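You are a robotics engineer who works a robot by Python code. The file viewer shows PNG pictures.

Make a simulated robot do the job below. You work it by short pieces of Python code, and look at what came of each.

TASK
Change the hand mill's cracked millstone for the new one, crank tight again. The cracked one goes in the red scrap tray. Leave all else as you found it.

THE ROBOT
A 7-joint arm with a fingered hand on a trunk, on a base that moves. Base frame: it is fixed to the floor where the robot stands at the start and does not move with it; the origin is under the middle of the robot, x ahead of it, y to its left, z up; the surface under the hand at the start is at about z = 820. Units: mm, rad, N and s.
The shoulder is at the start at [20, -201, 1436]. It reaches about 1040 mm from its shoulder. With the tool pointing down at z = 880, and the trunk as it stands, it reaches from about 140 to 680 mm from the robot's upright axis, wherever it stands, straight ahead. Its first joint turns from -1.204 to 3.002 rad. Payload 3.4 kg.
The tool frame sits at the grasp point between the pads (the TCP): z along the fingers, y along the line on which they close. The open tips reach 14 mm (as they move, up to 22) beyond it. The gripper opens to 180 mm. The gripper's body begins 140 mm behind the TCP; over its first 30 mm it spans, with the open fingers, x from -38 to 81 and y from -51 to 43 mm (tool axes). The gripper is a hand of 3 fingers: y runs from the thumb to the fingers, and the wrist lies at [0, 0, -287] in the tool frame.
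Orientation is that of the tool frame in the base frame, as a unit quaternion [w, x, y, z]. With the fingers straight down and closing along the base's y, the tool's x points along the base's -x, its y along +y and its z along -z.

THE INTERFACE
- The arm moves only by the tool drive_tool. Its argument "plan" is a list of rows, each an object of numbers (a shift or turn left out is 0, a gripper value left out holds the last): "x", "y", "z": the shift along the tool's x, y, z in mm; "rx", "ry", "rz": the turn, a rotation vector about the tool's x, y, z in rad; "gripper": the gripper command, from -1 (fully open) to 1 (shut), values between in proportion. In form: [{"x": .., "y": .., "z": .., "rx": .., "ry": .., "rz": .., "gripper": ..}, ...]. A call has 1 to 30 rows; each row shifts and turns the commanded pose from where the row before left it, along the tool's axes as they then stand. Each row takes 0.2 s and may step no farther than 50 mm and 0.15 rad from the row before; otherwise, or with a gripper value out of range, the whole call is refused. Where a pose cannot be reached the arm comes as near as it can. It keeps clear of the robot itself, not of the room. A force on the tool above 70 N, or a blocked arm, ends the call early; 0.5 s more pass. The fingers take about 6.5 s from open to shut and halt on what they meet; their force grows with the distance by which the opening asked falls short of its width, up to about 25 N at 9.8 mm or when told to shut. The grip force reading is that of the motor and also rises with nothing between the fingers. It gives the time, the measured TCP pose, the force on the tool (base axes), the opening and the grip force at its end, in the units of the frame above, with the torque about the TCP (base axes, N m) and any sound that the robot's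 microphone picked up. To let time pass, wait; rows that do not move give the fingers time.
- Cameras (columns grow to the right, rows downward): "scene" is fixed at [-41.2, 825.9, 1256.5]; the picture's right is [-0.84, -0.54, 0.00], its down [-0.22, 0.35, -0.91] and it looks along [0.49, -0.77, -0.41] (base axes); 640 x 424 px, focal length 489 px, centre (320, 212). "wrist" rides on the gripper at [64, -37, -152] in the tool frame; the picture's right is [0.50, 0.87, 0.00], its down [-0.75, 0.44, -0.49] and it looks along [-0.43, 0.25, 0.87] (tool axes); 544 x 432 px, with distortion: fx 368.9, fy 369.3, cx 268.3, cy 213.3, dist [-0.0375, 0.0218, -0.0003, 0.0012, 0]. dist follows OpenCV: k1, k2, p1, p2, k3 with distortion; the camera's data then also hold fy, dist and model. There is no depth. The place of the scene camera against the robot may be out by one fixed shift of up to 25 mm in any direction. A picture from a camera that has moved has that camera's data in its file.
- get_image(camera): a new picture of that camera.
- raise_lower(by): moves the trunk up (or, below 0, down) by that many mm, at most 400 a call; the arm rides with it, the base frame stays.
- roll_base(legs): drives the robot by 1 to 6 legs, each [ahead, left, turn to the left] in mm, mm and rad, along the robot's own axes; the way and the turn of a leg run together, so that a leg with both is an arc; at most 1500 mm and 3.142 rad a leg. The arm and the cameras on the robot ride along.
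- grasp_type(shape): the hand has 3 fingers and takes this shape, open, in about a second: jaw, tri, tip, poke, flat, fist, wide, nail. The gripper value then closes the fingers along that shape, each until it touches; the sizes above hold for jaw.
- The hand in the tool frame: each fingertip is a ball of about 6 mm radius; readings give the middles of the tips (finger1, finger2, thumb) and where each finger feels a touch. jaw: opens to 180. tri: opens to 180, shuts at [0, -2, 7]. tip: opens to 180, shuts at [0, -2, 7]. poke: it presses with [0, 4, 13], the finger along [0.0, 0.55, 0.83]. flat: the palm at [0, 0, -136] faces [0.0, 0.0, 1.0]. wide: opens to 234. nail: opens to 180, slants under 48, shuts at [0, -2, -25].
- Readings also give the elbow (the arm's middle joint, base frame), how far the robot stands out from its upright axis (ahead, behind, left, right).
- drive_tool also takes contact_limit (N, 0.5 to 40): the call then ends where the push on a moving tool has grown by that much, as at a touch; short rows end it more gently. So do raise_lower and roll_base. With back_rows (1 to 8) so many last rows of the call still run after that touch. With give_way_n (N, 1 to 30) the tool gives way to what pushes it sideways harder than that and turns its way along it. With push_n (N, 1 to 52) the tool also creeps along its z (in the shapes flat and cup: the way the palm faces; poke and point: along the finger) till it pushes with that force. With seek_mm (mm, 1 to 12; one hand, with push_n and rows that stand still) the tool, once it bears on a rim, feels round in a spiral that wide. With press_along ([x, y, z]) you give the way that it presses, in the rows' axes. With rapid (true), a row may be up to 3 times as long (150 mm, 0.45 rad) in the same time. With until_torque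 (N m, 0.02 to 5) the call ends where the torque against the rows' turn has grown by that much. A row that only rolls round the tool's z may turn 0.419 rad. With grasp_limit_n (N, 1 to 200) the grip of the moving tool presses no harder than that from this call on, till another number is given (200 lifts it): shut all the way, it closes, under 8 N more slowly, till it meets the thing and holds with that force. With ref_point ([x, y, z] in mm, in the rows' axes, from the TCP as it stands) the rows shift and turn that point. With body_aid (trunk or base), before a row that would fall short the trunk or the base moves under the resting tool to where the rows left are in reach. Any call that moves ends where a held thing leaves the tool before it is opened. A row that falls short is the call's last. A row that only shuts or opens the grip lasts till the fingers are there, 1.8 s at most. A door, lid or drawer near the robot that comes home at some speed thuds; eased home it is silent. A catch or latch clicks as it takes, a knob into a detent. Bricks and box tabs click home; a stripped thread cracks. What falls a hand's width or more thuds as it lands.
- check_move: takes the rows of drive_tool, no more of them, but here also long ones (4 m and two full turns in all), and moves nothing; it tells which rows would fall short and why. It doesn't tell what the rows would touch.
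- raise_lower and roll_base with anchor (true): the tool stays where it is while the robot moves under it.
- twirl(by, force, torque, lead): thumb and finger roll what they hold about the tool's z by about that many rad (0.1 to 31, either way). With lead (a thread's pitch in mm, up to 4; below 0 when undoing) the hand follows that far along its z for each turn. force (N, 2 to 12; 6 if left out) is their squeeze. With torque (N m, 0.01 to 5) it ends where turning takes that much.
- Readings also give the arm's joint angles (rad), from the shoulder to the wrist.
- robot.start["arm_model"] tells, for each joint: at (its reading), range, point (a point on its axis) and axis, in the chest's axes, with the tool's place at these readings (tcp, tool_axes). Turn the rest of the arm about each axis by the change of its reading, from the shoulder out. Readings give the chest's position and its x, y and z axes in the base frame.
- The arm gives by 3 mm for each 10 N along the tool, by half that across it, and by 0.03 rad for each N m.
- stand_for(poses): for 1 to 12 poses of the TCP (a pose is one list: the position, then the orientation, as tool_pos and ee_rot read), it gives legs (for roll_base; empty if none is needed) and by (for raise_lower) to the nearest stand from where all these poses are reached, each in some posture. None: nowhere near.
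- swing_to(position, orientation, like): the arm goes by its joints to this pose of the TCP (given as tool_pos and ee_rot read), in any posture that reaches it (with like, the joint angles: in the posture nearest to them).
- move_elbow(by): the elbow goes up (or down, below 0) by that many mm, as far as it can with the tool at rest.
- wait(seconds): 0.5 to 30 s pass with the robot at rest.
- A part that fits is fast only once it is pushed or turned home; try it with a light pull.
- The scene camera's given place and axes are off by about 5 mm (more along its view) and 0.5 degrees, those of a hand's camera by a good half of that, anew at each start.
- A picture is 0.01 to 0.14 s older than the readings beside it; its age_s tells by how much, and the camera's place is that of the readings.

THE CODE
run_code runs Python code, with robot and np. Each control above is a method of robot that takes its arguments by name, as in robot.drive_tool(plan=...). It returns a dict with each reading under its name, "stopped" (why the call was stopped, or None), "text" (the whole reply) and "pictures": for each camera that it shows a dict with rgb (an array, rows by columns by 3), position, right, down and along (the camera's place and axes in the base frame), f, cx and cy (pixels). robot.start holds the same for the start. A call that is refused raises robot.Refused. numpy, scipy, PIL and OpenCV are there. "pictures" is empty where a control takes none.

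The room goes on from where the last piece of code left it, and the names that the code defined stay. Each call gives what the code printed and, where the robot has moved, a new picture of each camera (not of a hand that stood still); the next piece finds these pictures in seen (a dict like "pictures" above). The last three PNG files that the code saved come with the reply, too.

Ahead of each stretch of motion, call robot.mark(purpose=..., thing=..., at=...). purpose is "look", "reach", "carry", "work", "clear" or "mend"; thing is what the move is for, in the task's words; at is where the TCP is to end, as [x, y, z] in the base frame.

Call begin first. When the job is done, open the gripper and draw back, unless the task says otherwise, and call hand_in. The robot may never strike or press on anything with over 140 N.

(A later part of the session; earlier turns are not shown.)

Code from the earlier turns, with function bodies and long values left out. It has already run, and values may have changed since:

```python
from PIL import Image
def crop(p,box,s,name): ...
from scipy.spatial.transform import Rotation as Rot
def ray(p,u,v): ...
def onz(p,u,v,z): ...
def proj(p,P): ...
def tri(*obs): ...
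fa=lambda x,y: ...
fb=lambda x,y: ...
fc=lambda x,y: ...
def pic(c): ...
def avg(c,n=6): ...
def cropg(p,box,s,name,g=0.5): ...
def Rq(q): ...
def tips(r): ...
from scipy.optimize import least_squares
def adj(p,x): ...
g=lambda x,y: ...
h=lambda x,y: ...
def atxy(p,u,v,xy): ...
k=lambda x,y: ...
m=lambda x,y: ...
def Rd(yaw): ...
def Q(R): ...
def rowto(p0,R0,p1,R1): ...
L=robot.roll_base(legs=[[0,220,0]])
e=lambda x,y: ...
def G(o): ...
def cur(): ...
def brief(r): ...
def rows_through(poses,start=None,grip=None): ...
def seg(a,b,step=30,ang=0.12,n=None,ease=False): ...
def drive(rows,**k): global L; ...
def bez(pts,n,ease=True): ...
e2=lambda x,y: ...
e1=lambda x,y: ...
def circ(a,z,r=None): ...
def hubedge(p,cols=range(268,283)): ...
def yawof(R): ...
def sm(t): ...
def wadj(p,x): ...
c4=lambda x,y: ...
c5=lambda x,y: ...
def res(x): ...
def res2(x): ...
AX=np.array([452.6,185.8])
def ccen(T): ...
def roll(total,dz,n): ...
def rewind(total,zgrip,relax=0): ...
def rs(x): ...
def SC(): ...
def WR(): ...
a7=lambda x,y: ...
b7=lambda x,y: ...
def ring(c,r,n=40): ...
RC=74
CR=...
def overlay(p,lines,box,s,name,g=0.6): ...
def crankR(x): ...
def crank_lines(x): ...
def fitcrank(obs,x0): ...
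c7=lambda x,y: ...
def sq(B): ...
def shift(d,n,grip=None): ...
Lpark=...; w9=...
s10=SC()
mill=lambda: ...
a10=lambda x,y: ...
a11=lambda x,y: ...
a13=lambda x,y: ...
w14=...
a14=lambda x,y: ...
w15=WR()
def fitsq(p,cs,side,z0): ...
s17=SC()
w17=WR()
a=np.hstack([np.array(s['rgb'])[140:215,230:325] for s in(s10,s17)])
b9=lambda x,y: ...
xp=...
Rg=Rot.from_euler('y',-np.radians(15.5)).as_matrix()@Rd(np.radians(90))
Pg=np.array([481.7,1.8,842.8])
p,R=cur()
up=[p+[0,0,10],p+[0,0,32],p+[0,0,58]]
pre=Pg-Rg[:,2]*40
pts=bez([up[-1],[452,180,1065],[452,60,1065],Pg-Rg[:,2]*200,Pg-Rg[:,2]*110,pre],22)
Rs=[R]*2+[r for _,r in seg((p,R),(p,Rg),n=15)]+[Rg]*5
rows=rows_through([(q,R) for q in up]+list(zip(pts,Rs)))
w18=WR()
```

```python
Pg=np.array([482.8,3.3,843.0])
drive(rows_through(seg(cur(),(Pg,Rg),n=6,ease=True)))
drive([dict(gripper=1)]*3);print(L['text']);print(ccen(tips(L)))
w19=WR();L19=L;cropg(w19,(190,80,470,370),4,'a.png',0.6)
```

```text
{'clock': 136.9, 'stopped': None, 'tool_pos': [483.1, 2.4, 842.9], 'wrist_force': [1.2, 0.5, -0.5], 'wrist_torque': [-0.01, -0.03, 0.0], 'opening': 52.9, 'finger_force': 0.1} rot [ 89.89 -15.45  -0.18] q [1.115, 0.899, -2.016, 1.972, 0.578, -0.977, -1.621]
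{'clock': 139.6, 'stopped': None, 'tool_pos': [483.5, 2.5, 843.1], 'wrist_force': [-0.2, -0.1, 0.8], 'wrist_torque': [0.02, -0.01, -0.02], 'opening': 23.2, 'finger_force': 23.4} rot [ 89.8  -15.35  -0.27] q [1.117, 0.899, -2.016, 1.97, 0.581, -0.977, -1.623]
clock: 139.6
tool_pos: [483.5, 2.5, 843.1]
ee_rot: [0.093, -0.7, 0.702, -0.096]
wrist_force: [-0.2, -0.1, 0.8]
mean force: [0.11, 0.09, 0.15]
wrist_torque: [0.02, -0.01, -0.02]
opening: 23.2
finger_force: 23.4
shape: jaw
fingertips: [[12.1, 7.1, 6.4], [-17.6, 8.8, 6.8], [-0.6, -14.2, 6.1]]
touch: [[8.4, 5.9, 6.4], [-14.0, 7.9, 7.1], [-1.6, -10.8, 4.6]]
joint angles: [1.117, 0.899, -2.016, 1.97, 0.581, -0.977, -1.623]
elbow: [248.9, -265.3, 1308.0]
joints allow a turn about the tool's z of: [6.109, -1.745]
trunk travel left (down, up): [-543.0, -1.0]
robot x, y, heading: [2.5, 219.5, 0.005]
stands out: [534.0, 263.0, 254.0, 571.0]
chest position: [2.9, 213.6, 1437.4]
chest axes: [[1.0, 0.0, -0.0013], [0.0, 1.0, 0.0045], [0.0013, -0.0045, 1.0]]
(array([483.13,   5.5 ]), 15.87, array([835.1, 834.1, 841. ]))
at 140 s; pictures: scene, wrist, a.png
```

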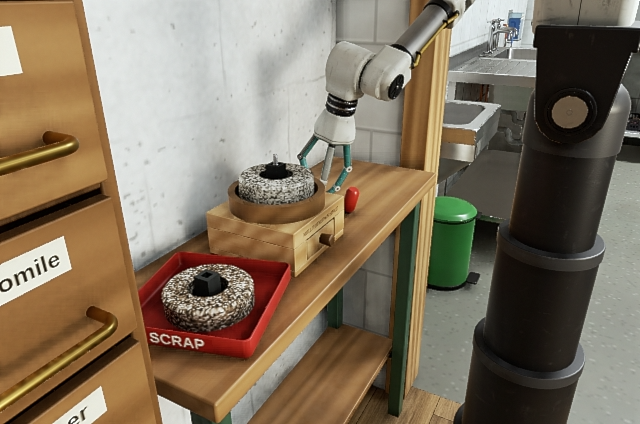

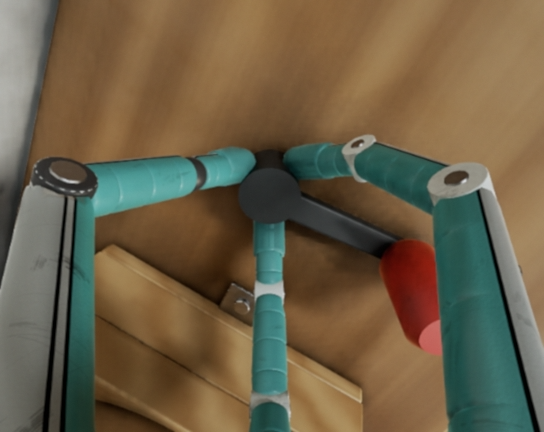

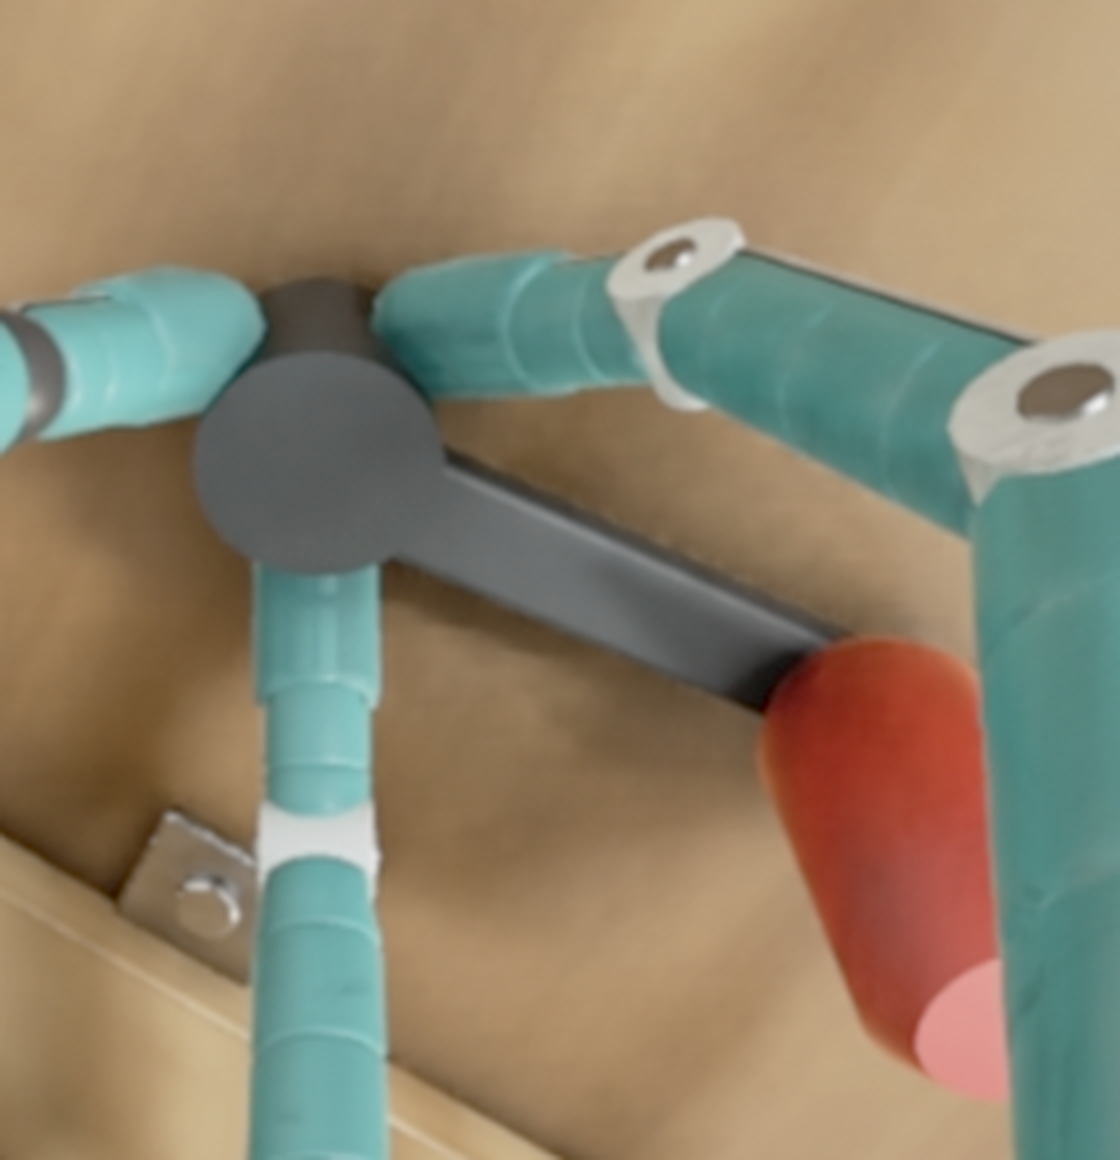

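```python
YC=np.radians(166)
robot.mark(purpose='carry',thing='crank onto the spindle',at=[*AX.tolist(),999])
p,R=cur()
up=[p+[0,0,4],p+[0,0,14],p+[0,0,32]]
pts=bez([up[-1],[480,0,1030],[465,40,1070],[452.5,185,1065],[452.5,185,1026]],20)
Rs=[r for _,r in seg((p,R),(p,Rd(YC)),n=17)]+[Rd(YC)]*3
print(np.round(pts).astype(int).tolist())
drive(rows_through([(q,R) for q in up]+list(zip(pts,Rs))));print(L['text']);print(ccen(tips(L)))
w20=WR();s20=SC();L20=L;cropg(w20,(190,80,470,370),4,'a.png',0.6);cropg(s20,(225,85,330,185),9,'b.png',0.6)
```

```text
[[483, 2, 892], [482, 3, 912], [481, 5, 933], [480, 8, 954], [478, 13, 975], [476, 20, 994], [474, 30, 1010], [471, 42, 1024], [469, 56, 1035], [466, 73, 1044], [463, 91, 1049], [461, 109, 1052], [459, 127, 1053], [457, 143, 1052], [455, 157, 1049], [454, 168, 1045], [453, 176, 1040], [453, 182, 1035], [453, 184, 1030], [452, 185, 1026]]
{'clock': 144.7, 'stopped': None, 'tool_pos': [450.5, 185.2, 1025.7], 'wrist_force': [0.1, 0.8, -1.2], 'wrist_torque': [0.07, -0.02, 0.01], 'opening': 23.2, 'finger_force': 24.9} rot [ 1.6611e+02 -4.7000e-01  6.0000e-02] q [1.602, 0.534, -1.965, 2.136, 1.374, -1.239, -2.838]
clock: 144.7
tool_pos: [450.5, 185.2, 1025.7]
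ee_rot: [-0.001, 0.993, -0.121, 0.004]
wrist_force: [0.1, 0.8, -1.2]
wrist_torque: [0.07, -0.02, 0.01]
opening: 23.2
finger_force: 24.9
shape: jaw
fingertips: [[11.9, 7.2, 6.8], [-16.3, 9.6, 6.2], [0.3, -13.5, 4.5]]
touch: [[9.7, 5.1, 6.0], [-14.2, 7.4, 7.0], [-1.0, -10.1, 5.3]]
joint angles: [1.602, 0.534, -1.965, 2.136, 1.374, -1.239, -2.838]
elbow: [363.6, -155.4, 1436.6]
joints allow a turn about the tool's z of: [5.934, -0.175]
trunk travel left (down, up): [-543.0, -1.0]
robot x, y, heading: [2.5, 219.5, 0.005]
stands out: [544.0, 263.0, 254.0, 453.0]
chest position: [3.4, 215.3, 1437.7]
chest axes: [[1.0, 0.0, -0.0021], [0.0, 1.0, 0.0033], [0.0021, -0.0033, 1.0]]
(array([447.44, 184.1 ]), 15.62, array([1019. , 1019.3, 1021.2]))
at 145 s; pictures: scene, wrist, a.png, b.png
```

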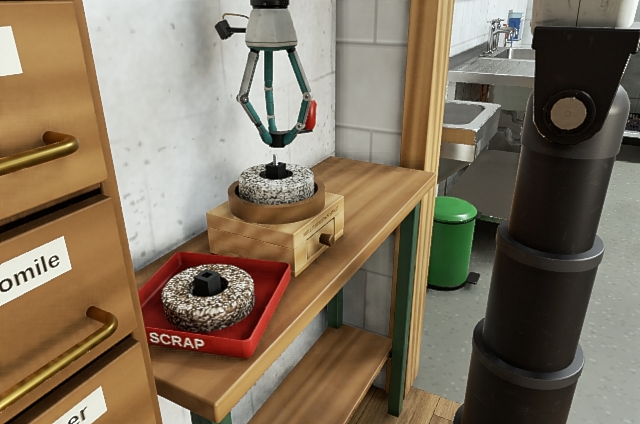

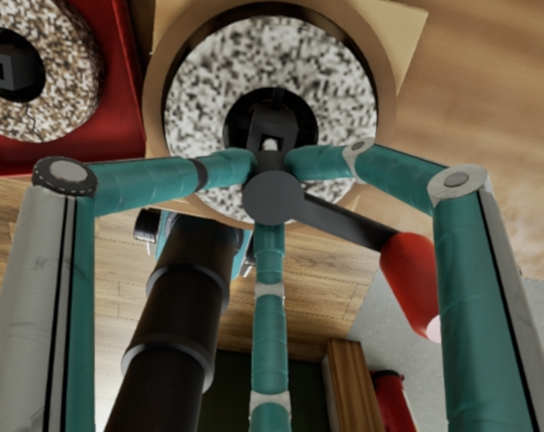

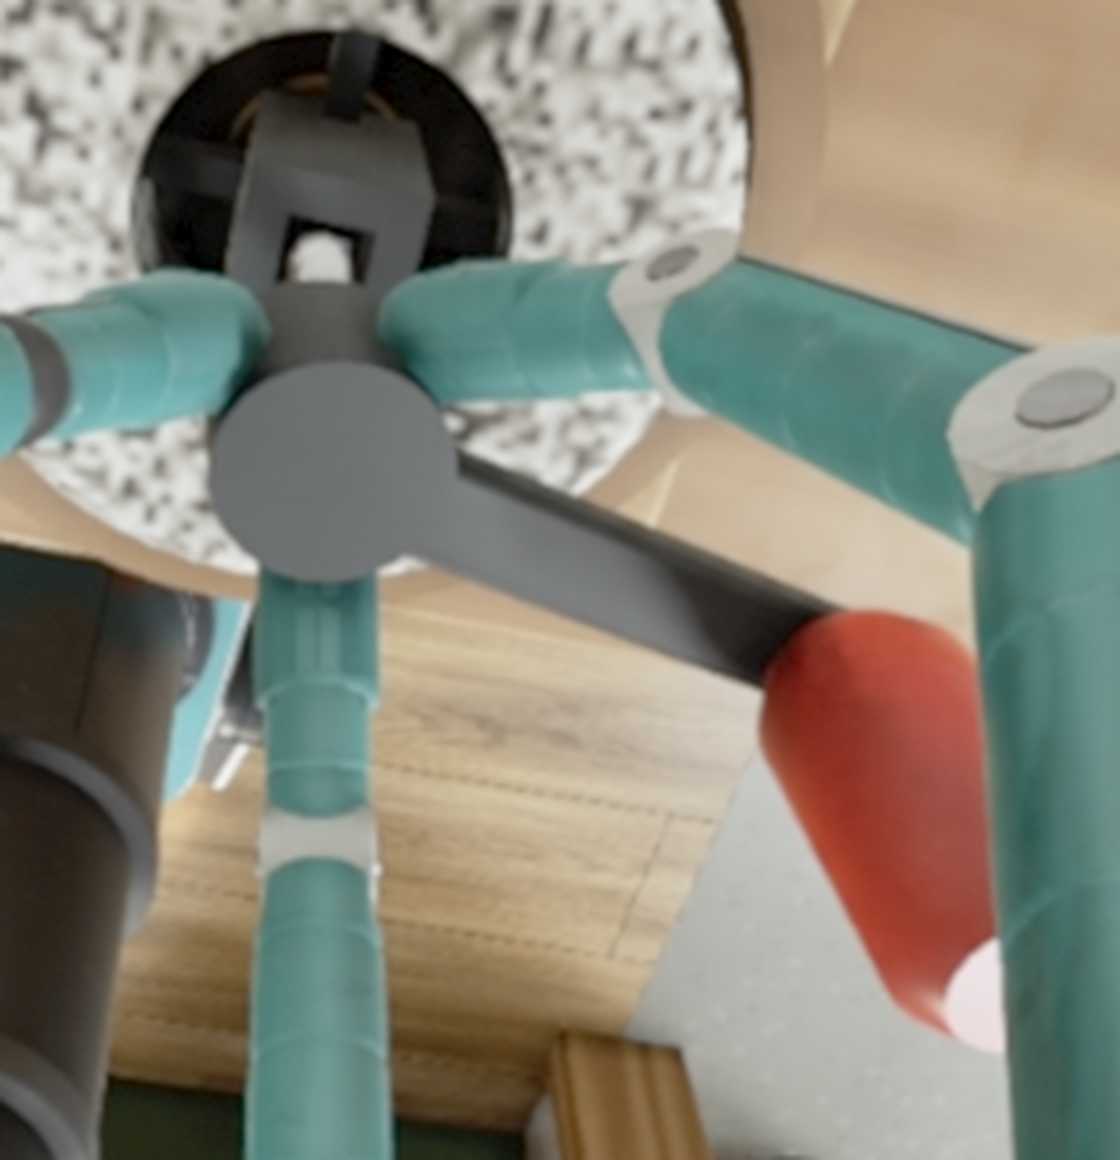

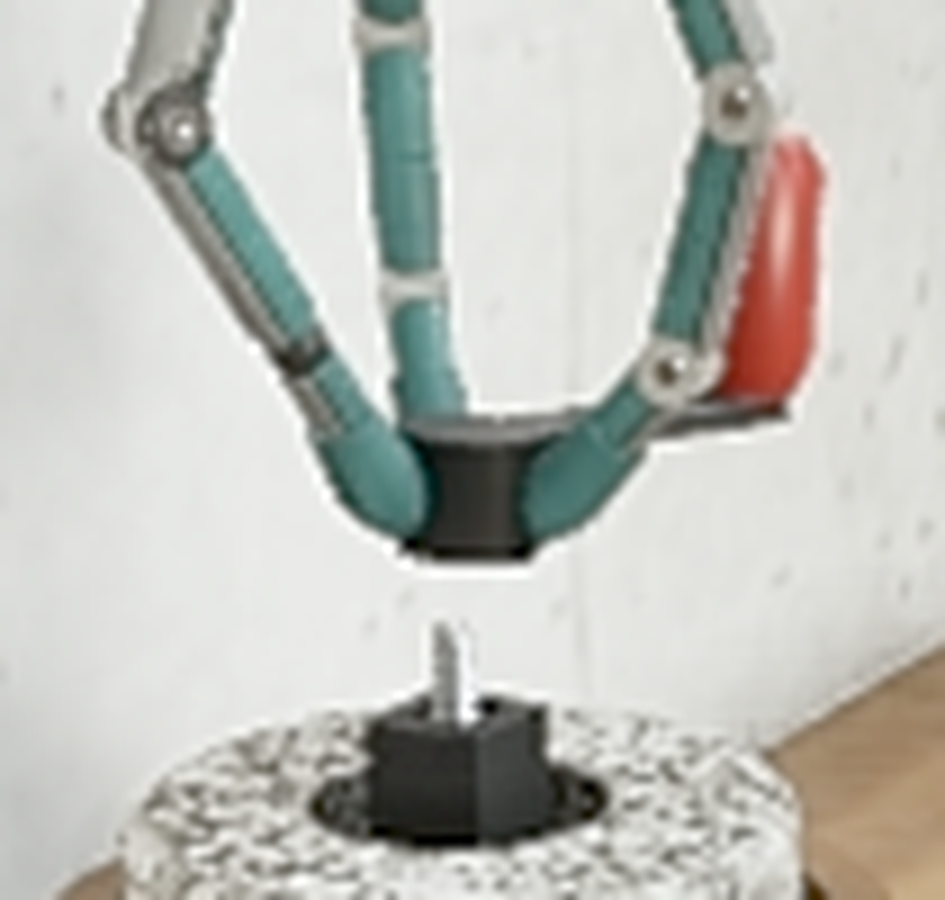

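```python
RC=75
CR=[ring((0,0,0),14),ring((0,0,24),14),ring((RC,0,74),10),ring((RC,0,68),14),ring((RC,0,34),14),np.array([[12,6.5,24],[82,6.5,24],[82,-6.5,24],[12,-6.5,24]]),np.array([[12,6.5,17],[82,6.5,17],[82,-6.5,17],[12,-6.5,17]])]
def edge_res(x,c,r,ob):
    Rr=crankR(x);o,d=ray(*ob);o=Rr.T@(o-x[:3])-c;d=Rr.T@d;P=o-d*o[2]/d[2];return np.hypot(P[0],P[1])-r
def fitcrank2(pts,edges,x0):
    def rr(x): return [v for P,(p,u,w),sg in pts for v in (proj(p,crankR(x)@np.array(P,float)+x[:3])[0]-(u,w))/sg]+[edge_res(x,np.array(c,float),r,ob)/0.4 for c,r,obs in edges for ob in obs]
    f=least_squares(rr,x0);print(f.x[:3].round(1),'yaw,droop,roll',np.degrees(f.x[3:]).round(1),f.fun.round(1));return f.x
b20=lambda x,y:(w20,190+x/4-.5,80+y/4-.5);a20=lambda x,y:(s20,225+x/9-.5,85+y/9-.5)
ed=[((0,0,24),14,[b20(*q) for q in[(211,475),(335,362),(459,468),(335,582),(245,396),(425,395),(245,550)]]),((0,0,0),14,[b20(*q) for q in[(322,282),(275,292),(370,293)]]),((RC,0,74),10,[b20(*q) for q in[(944,1003),(995,938),(998,1052),(960,1036),(960,962)]])]
ps=[((0,0,24),a20(478,428),.5),((0,0,0),a20(468,546),.5),((RC,0,74),a20(762,138),.8)]
fitcrank2([],ed,np.r_[450,185,1008,4.5,0.1,0])
xi=fitcrank2(ps,ed,np.r_[450,185,1008,4.5,0.1,0])
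hole=np.array([onz(*b20(*q),974) for q in[(276,280),(289,214),(375,231),(364,282)]]);sq(hole)
n_=np.array([np.cos(np.radians(4)),np.sin(np.radians(4)),0]);print('axis by socket',(hole[1]+hole[2])/2-6.2*n_,'stud by scene',atxy(*a20(452,622),AX))
overlay(w20,crank_lines(xi)+[ring((*AX,956),29.5),ring((*AX,974),4)],(190,80,470,370),4,'a.png');overlay(s20,crank_lines(xi)+[np.array([[*AX,974],[*AX,1030]])],(225,85,330,185),9,'b.png')
```

```text
[ 446.6  183.9 1006.4] yaw,droop,roll [260.1   4.3  -1. ] [-0.   0.1  0.8  0.9  0.7 -0.1  0.   0.2 -0.   0.   0.1 -0.6  0.1 -0.4
  0.9]
[ 446.8  184.4 1007. ] yaw,droop,roll [259.3   5.4  -1.3] [-0.2 -1.2  1.5  0.8  0.6 -1.2 -0.1  0.1  0.7  0.8  0.9 -0.3 -0.2 -0.1
 -0.6  0.1 -0.1 -0.6  0.4 -0.6  0.9]
[10.1 12.6  7.8] [5.3 5.1 5.9]
axis by socket [451.72055545 184.75755174 974.        ] stud by scene [452.2 185.5 992.2]
at 145 s; pictures: a.png, b.png
```

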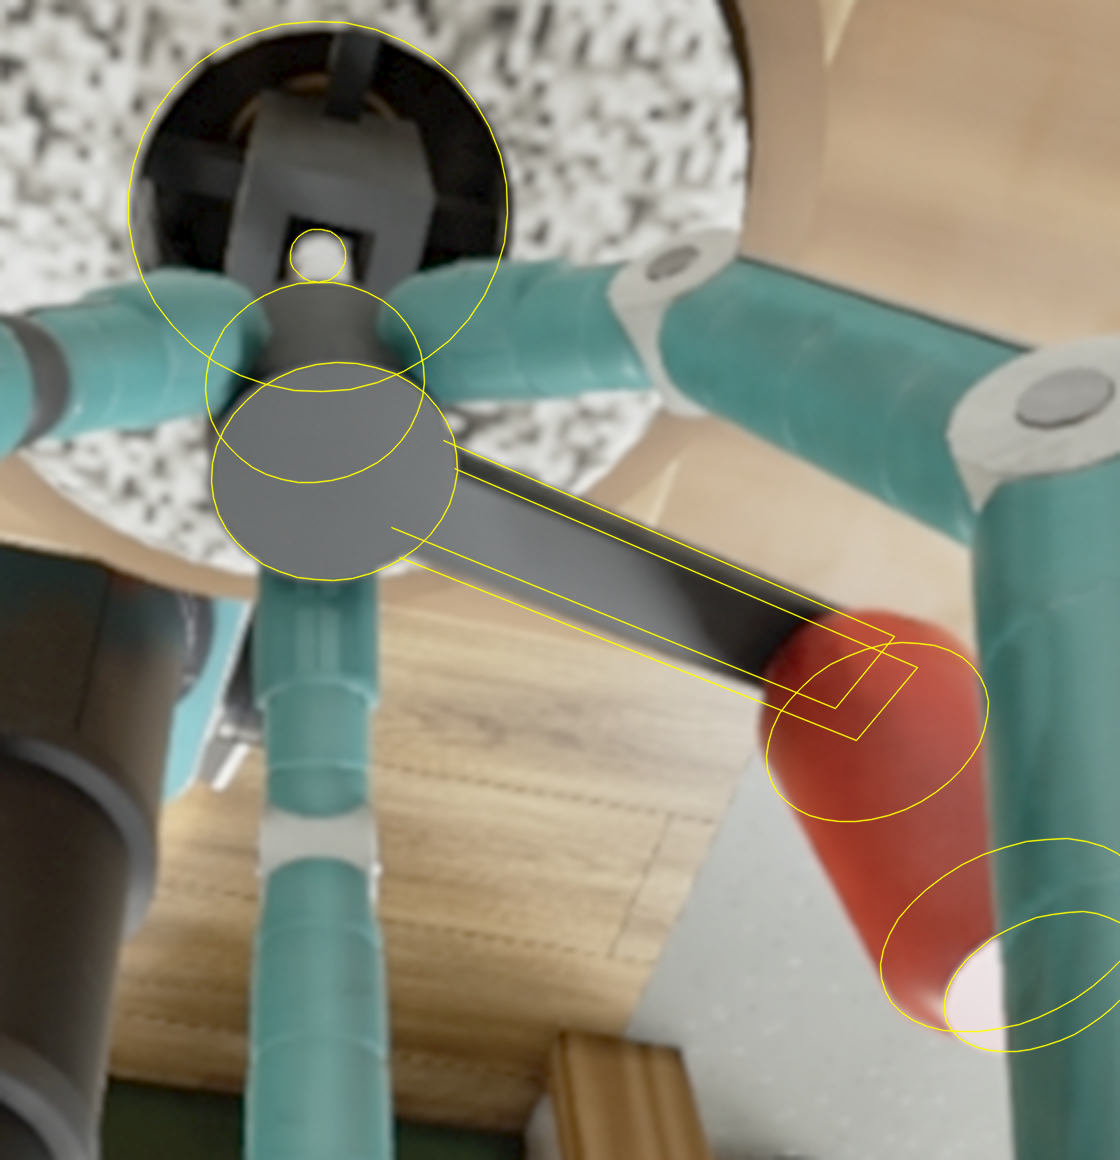

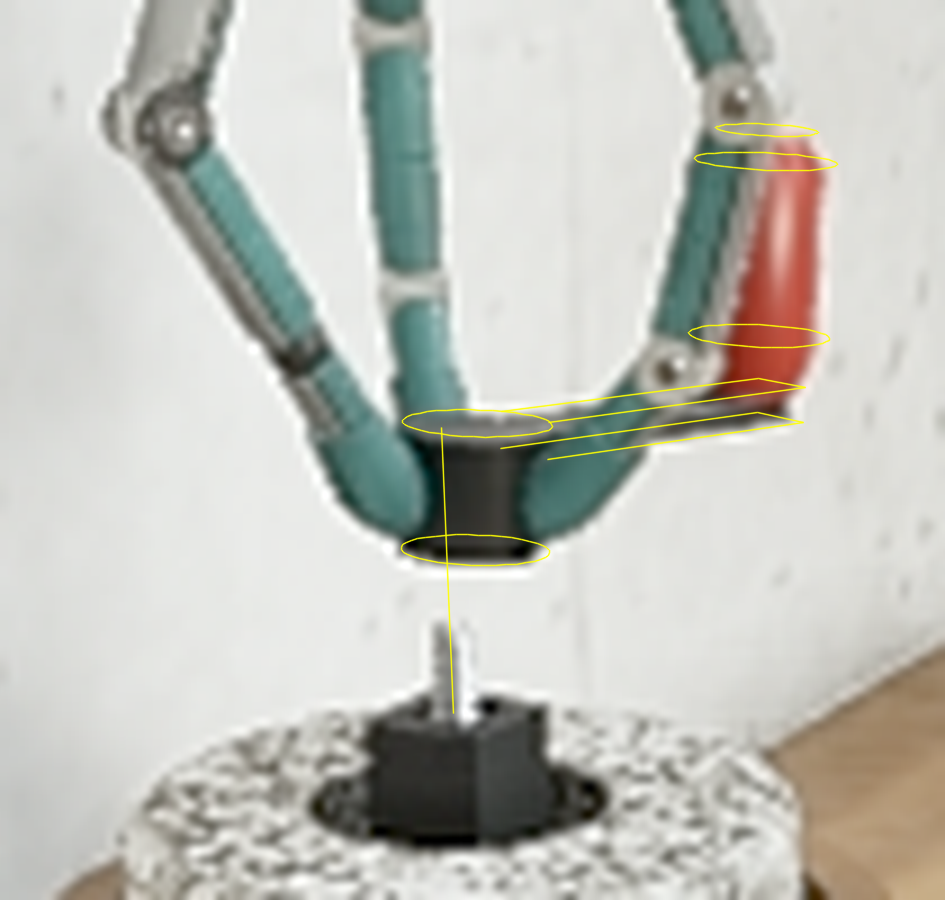

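```python
p,R=cur()
xi2=np.r_[447.1,184.5,1007,np.radians([259.3,5.7,-0.6])]
hb_t=R.T@(xi2[:3]-p);Rc_t=R.T@crankR(xi2)
Rlev=Rot.from_euler('z',xi2[3]).as_matrix()@Rc_t.T
tg=np.array([451.9,185.1,996.5])-Rlev@hb_t;print(tg,hb_t)
drive(rows_through(seg((p,R),(tg,Rlev),n=5,ease=True)))
p,R=cur();xn=np.r_[p+R@hb_t,Rot.from_matrix(R@Rc_t).as_euler('ZYX')];print(xn[:3],np.degrees(xn[3:]))
w21=WR();s21=SC()
overlay(w21,crank_lines(xn)+[ring((*AX,956),29.5),ring((*AX,974),4)],(190,80,470,370),4,'a.png');overlay(s21,[np.array([[*AX,974],[*AX,1030]])],(245,105,325,185),12,'b.png')
```

```text
[ 455.45333273  187.65453353 1015.00913788] [-3.27622751  1.55115244 18.67083982]
{'clock': 146.1, 'stopped': None, 'tool_pos': [455.4, 188.0, 1014.6], 'wrist_force': [-0.1, -0.4, -1.6], 'wrist_torque': [0.05, -0.02, -0.01], 'opening': 23.2, 'finger_force': 25.2} rot [ 1.662e+02  1.500e-01 -5.990e+00] q [1.599, 0.436, -1.983, 2.061, 1.405, -1.311, -2.82]
[451.80031938 185.33184482 996.11586498] [-1.00614503e+02 -3.58468906e-01 -9.08732794e-02]
at 146 s; pictures: scene, wrist, a.png, b.png
```

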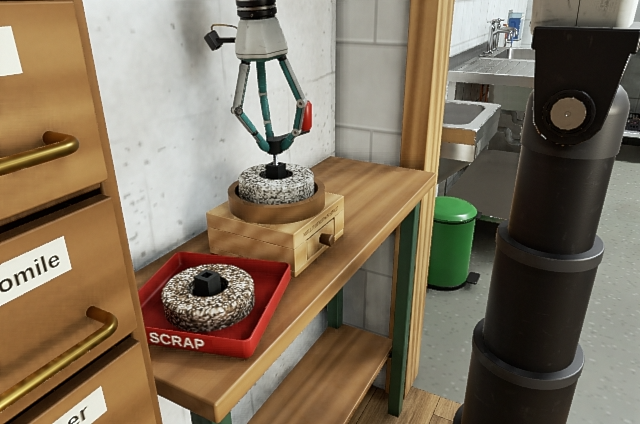

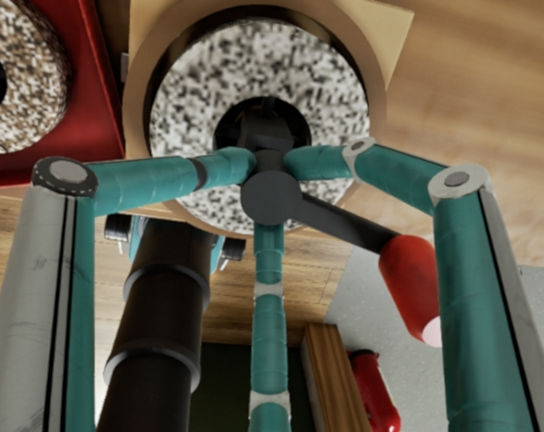

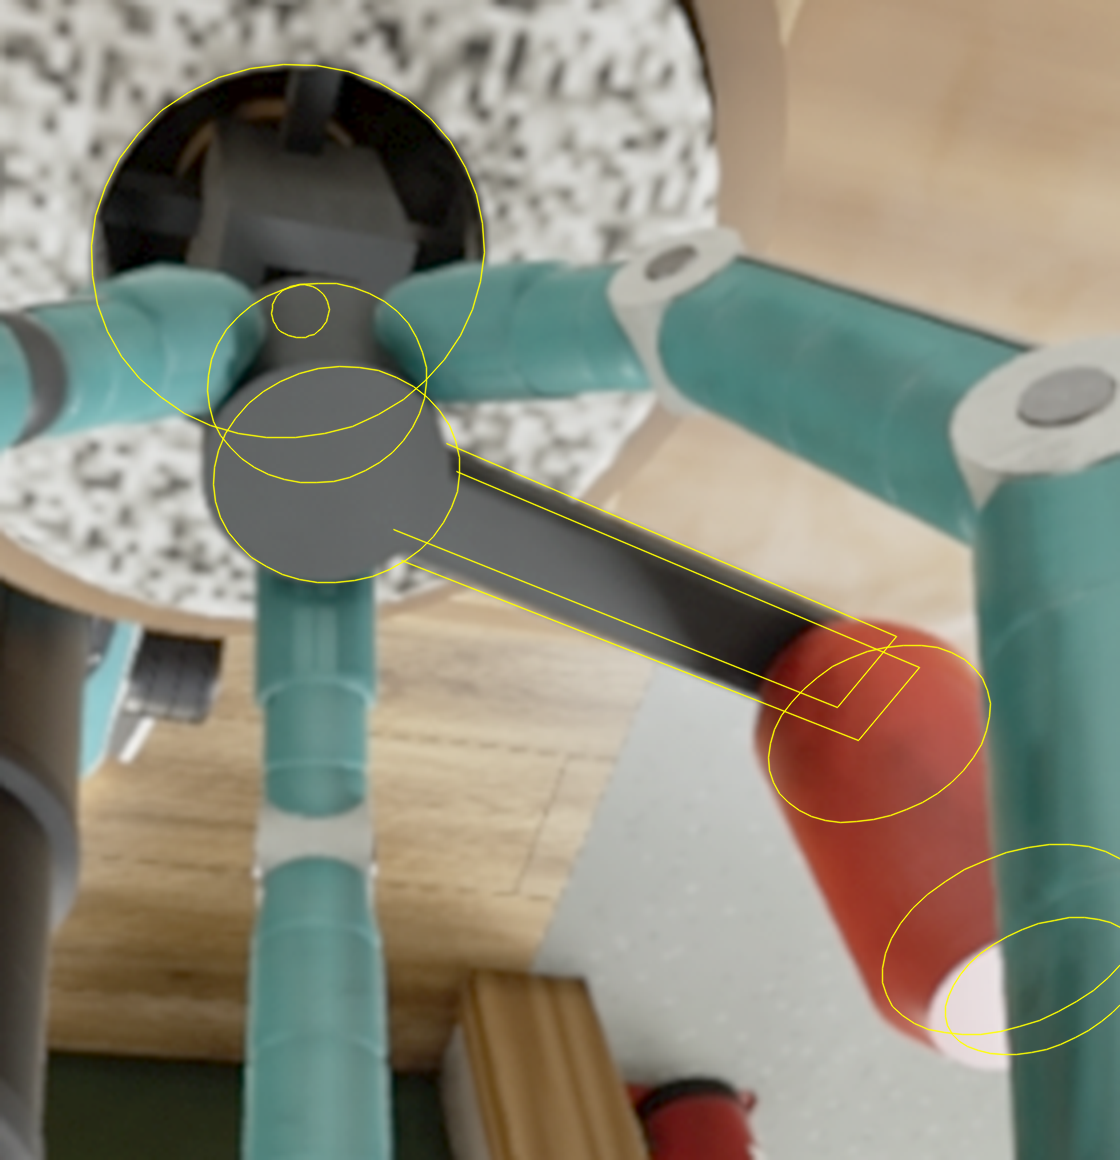

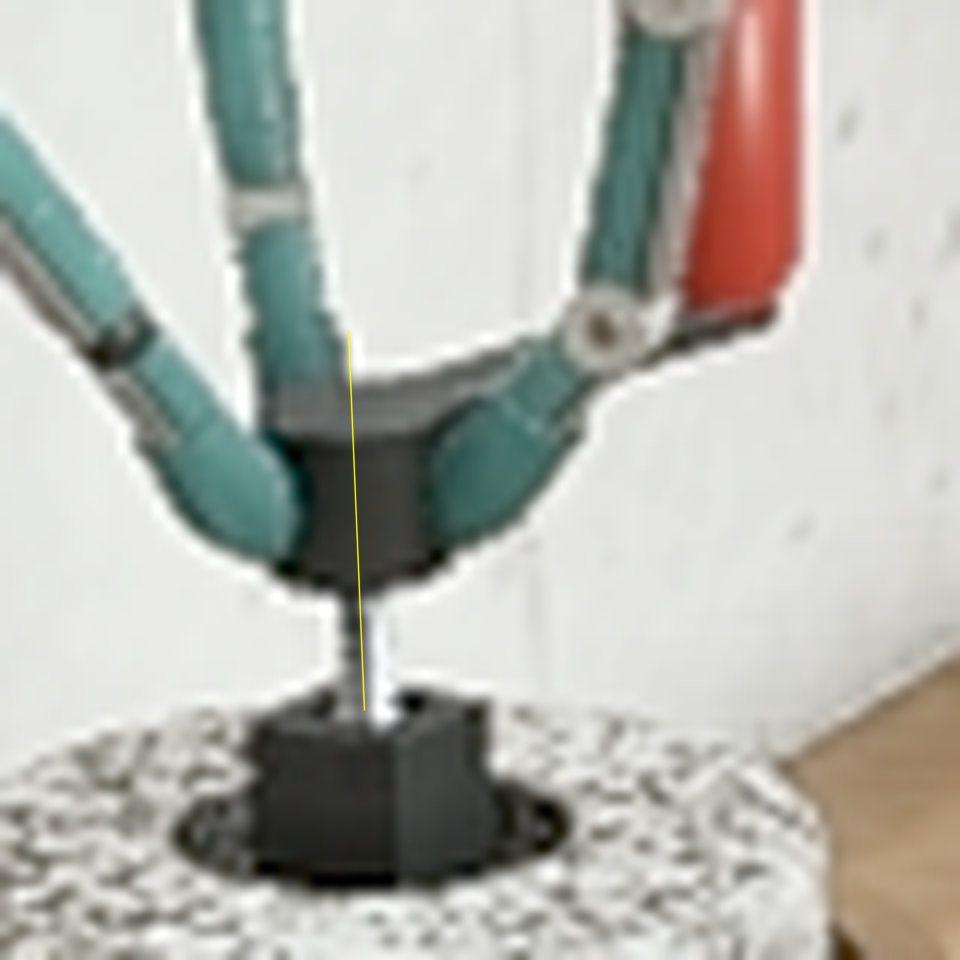

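```python
drive(shift([0.2,-0.5,-2],1)+shift([0,0,-18],12)+[{'z':0}]*3,contact_limit=7);print(L['text'])
p,R=cur();print('hub bottom',p+R@hb_t)
s21=SC();overlay(s21,[],(245,105,325,185),12,'b.png')
```

```text
{'clock': 149.8, 'stopped': "stopped in row 16: the force on the tool changed by as much as was asked; the commanded pose now lies on the row's line, as far along as the tool got", 'tool_pos': [454.5, 187.0, 997.4], 'wrist_force': [-3.0, -0.3, 1.0], 'wrist_torque': [0.17, 0.01, -0.01], 'opening': 23.2, 'finger_force': 25.2} rot [ 1.6597e+02  1.0000e-01 -5.5300e+00] q [1.567, 0.431, -2.0, 2.04, 1.374, -1.293, -2.822]
clock: 149.8
tool_pos: [454.5, 187.0, 997.4]
ee_rot: [0.048, 0.991, -0.122, 0.005]
wrist_force: [-3.0, -0.3, 1.0]
mean force: [-2.27, -1.33, 3.85]
wrist_torque: [0.17, 0.01, -0.01]
opening: 23.2
finger_force: 25.2
shape: jaw
fingertips: [[11.3, 7.7, 5.6], [-17.5, 10.3, 7.6], [-0.6, -14.5, 6.0]]
touch: [[9.4, 6.3, 6.0], [-14.1, 9.3, 6.9], [-1.4, -10.9, 6.0]]
joint angles: [1.567, 0.431, -2.0, 2.04, 1.374, -1.293, -2.822]
elbow: [382.6, -112.9, 1422.5]
joints allow a turn about the tool's z of: [6.109, -0.175]
trunk travel left (down, up): [-543.0, -1.0]
robot x, y, heading: [2.4, 219.5, 0.005]
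stands out: [551.0, 263.0, 254.0, 415.0]
chest position: [2.8, 216.4, 1439.3]
chest axes: [[1.0, 0.0, -0.0016], [0.0, 1.0, 0.0033], [0.0016, -0.0033, 1.0]]
stopped in row 16: the force on the tool changed by as much as was asked; the commanded pose now lies on the row's line, as far along as the tool got
hub bottom [450.91177851 184.49308009 978.89108271]
at 150 s; pictures: scene, wrist, b.png
```

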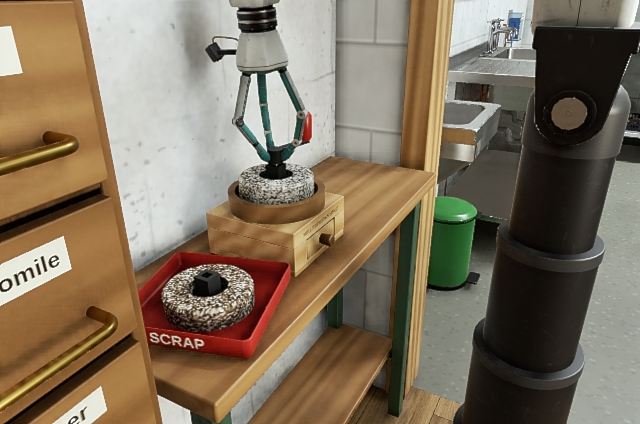

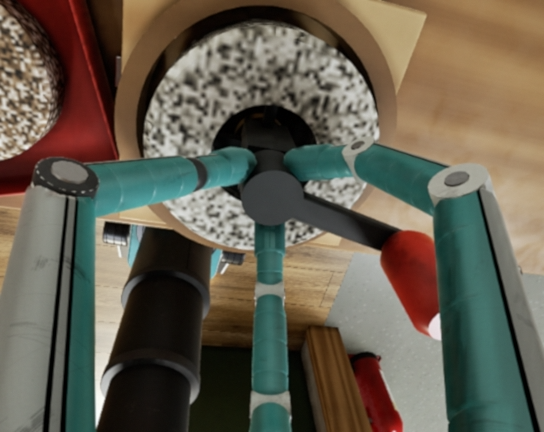

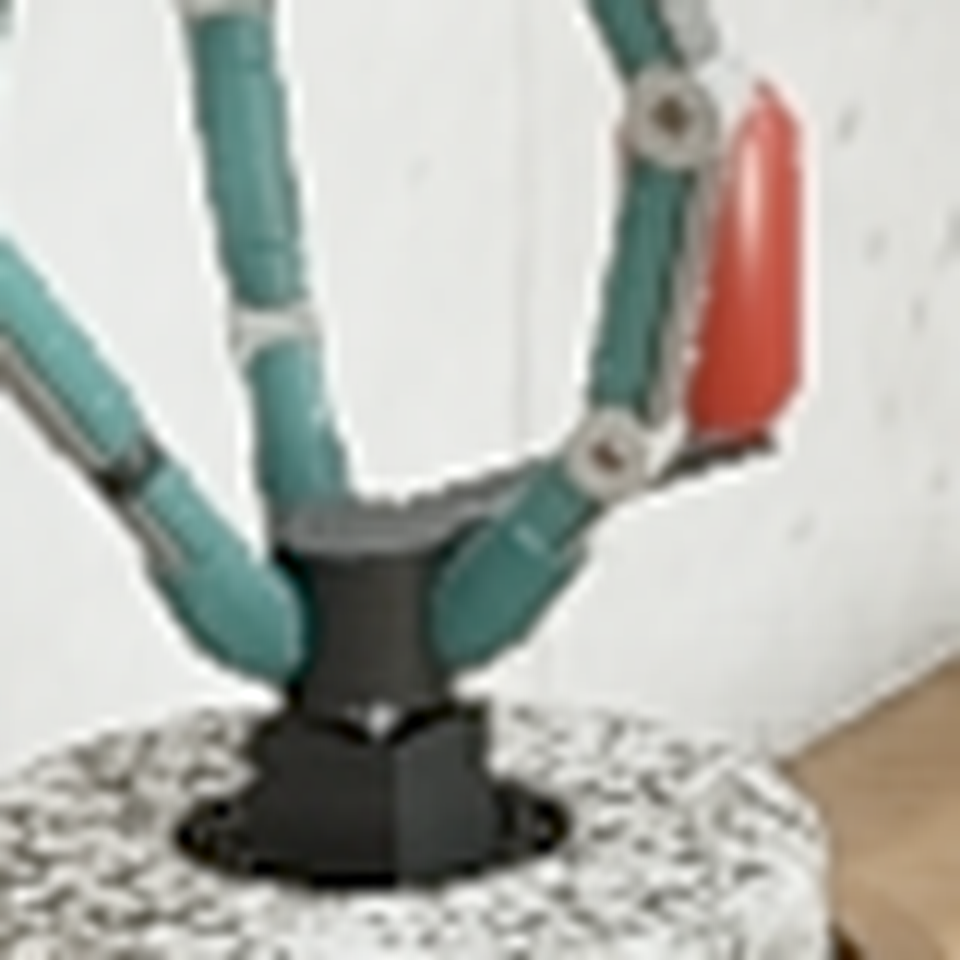

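```python
robot.mark(purpose='work',thing='screw the crank on',at=[*AX.tolist(),995])
p,R=cur();gc=np.array([-3.0,1.5,6.5])
yy=yawof(R);tilt=Rot.from_matrix(Rd(yy).T@R).as_rotvec();c0=p+R@gc;print(c0,np.degrees(tilt))
def spose(t,k,dz):
    Rr=Rd(yy-t)@Rot.from_rotvec(tilt*k).as_matrix()
    w=min(1,t/1.5);c=np.r_[c0[:2]*(1-w)+np.array([452.2,185.5])*w,c0[2]+dz]
    return c-Rr@gc,Rr
ts=np.arange(1,29)*0.145
path=[spose(t,np.interp(t,[0,0.4,3,4.06],[1,0.7,0.7,0.5]),-1.5*min(1,t/0.3)-1.5*t/6.28) for t in ts]
drive(rows_through(path)+[{'z':0}]*2,until_torque=0.6);print(L['text'])
p,R=cur();print('hub bottom',p+R@hb_t)
s21=SC();overlay(s21,[],(245,105,325,185),12,'b.png');print(np.array(hubedge(s21),float))
```

```text
[451.21411316 185.64932743 991.00636009] [-5.39380681  1.23890549  0.05836047]
{'clock': 156.4, 'stopped': None, 'tool_pos': [449.6, 189.4, 994.2], 'wrist_force': [-4.0, 1.7, 4.3], 'wrist_torque': [-0.05, 0.08, 0.06], 'opening': 23.2, 'finger_force': 25.5} rot [-66.05  -1.83   1.55] q [1.274, 0.586, -1.7, 2.117, 1.171, -1.433, 1.157]
clock: 156.4
tool_pos: [449.6, 189.4, 994.2]
ee_rot: [0.006, 0.545, 0.838, 0.02]
wrist_force: [-4.0, 1.7, 4.3]
mean force: [-5.06, 1.9, 3.94]
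wrist_torque: [-0.05, 0.08, 0.06]
opening: 23.2
finger_force: 25.5
shape: jaw
fingertips: [[9.0, 5.8, 5.4], [-18.9, 8.5, 6.1], [0.0, -15.0, 5.9]]
touch: [[6.9, 4.5, 5.7], [-16.4, 5.3, 6.4], [-1.6, -11.9, 6.2]]
joint angles: [1.274, 0.586, -1.7, 2.117, 1.171, -1.433, 1.157]
elbow: [341.0, -165.3, 1333.4]
joints allow a turn about the tool's z of: [1.92, -4.363]
trunk travel left (down, up): [-543.0, -1.0]
robot x, y, heading: [2.5, 219.5, 0.005]
stands out: [508.0, 263.0, 254.0, 460.0]
chest position: [2.1, 218.0, 1436.0]
chest axes: [[1.0, 0.0, -0.0006], [0.0, 1.0, 0.0026], [0.0006, -0.0026, 1.0]]
hub bottom [452.94102744 187.53782371 975.56911609]
[   nan    nan 140.75 141.55 141.8  141.7  143.28 146.47 146.58 146.57
 146.61 146.61 146.99 147.59 148.29]
at 156 s; pictures: scene, wrist, b.png
```

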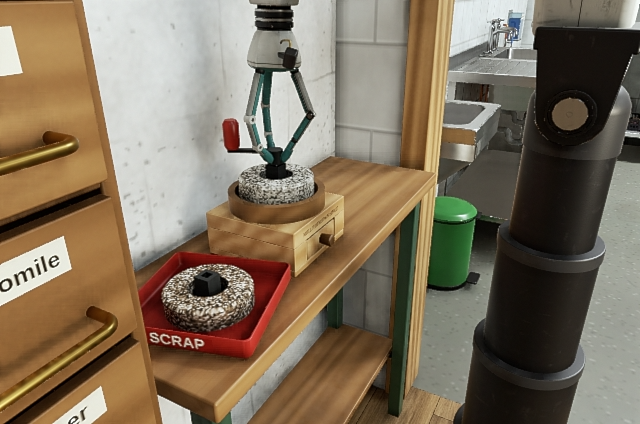

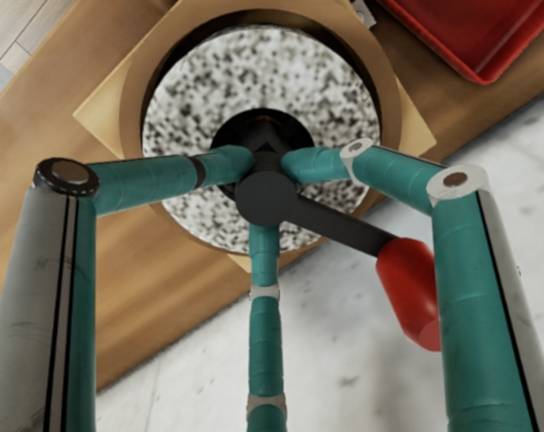

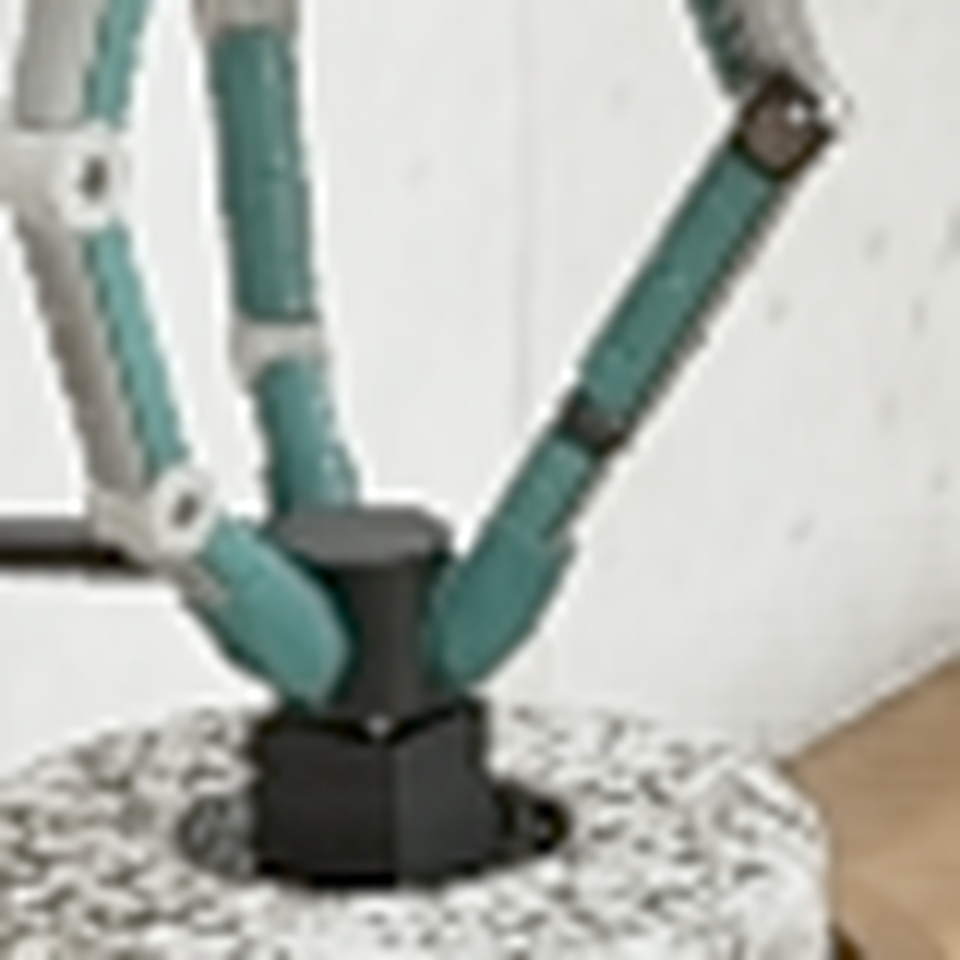

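```python
st=path[-1];t0=ts[-1]
tt=t0+np.arange(1,13)*0.145
path2=[]
for i,t in enumerate(tt):
    q,Rr=spose(t,0.5*(1-(i+1)/12),-1.0-1.5*t/6.28);path2.append((q+np.array([-1.5,0.5,0]),Rr))
drive(rows_through(path2,start=st),until_torque=0.6)
drive([dict(z=-2)]*3+[{'z':0}]*3);print(L['text'])
s21=SC();overlay(s21,[],(245,105,325,185),12,'b.png');print(np.array(hubedge(s21),float))
w22=WR();cropg(w22,(190,80,470,370),4,'a.png',0.6)
```

```text
{'clock': 159.5, 'stopped': None, 'tool_pos': [455.4, 187.5, 994.2], 'wrist_force': [-1.0, -1.9, 1.8], 'wrist_torque': [-0.05, -0.01, 0.13], 'opening': 24.1, 'finger_force': 25.0} rot [-1.661e+02  6.000e-02 -4.700e-01] q [1.101, 0.543, -1.492, 2.058, 1.138, -1.62, 2.819]
{'clock': 161.3, 'stopped': None, 'tool_pos': [455.9, 187.3, 996.4], 'wrist_force': [-1.2, -0.7, -12.5], 'wrist_torque': [-0.03, -0.02, 0.03], 'opening': 22.5, 'finger_force': 25.0} rot [-165.99    0.19   -0.37] q [1.101, 0.546, -1.489, 2.065, 1.14, -1.623, 2.819]
clock: 161.3
tool_pos: [455.9, 187.3, 996.4]
ee_rot: [0.003, 0.993, 0.122, -0.002]
wrist_force: [-1.2, -0.7, -12.5]
mean force: [0.12, -1.03, -11.59]
wrist_torque: [-0.03, -0.02, 0.03]
opening: 22.5
finger_force: 25.0
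shape: jaw
fingertips: [[9.7, 8.1, 5.5], [-19.1, 9.2, 7.4], [-0.2, -13.6, 6.0]]
touch: [[7.1, 7.0, 5.3], [-16.3, 8.5, 6.5], [-1.0, -10.8, 6.4]]
joint angles: [1.101, 0.546, -1.489, 2.065, 1.14, -1.623, 2.819]
elbow: [328.8, -152.0, 1283.8]
joints allow a turn about the tool's z of: [0.175, -5.934]
trunk travel left (down, up): [-543.0, -1.0]
robot x, y, heading: [2.5, 219.5, 0.005]
stands out: [532.0, 263.0, 254.0, 445.0]
chest position: [5.0, 215.7, 1436.0]
chest axes: [[1.0, 0.0, -0.0029], [0.0, 1.0, 0.0036], [0.0029, -0.0036, 1.0]]
[145.96 147.25 147.36 146.93 146.93 146.63 146.6  145.69 145.16 144.39
 143.35 142.54 141.6  141.2  140.81]
at 161 s; pictures: scene, wrist, b.png, a.png
```

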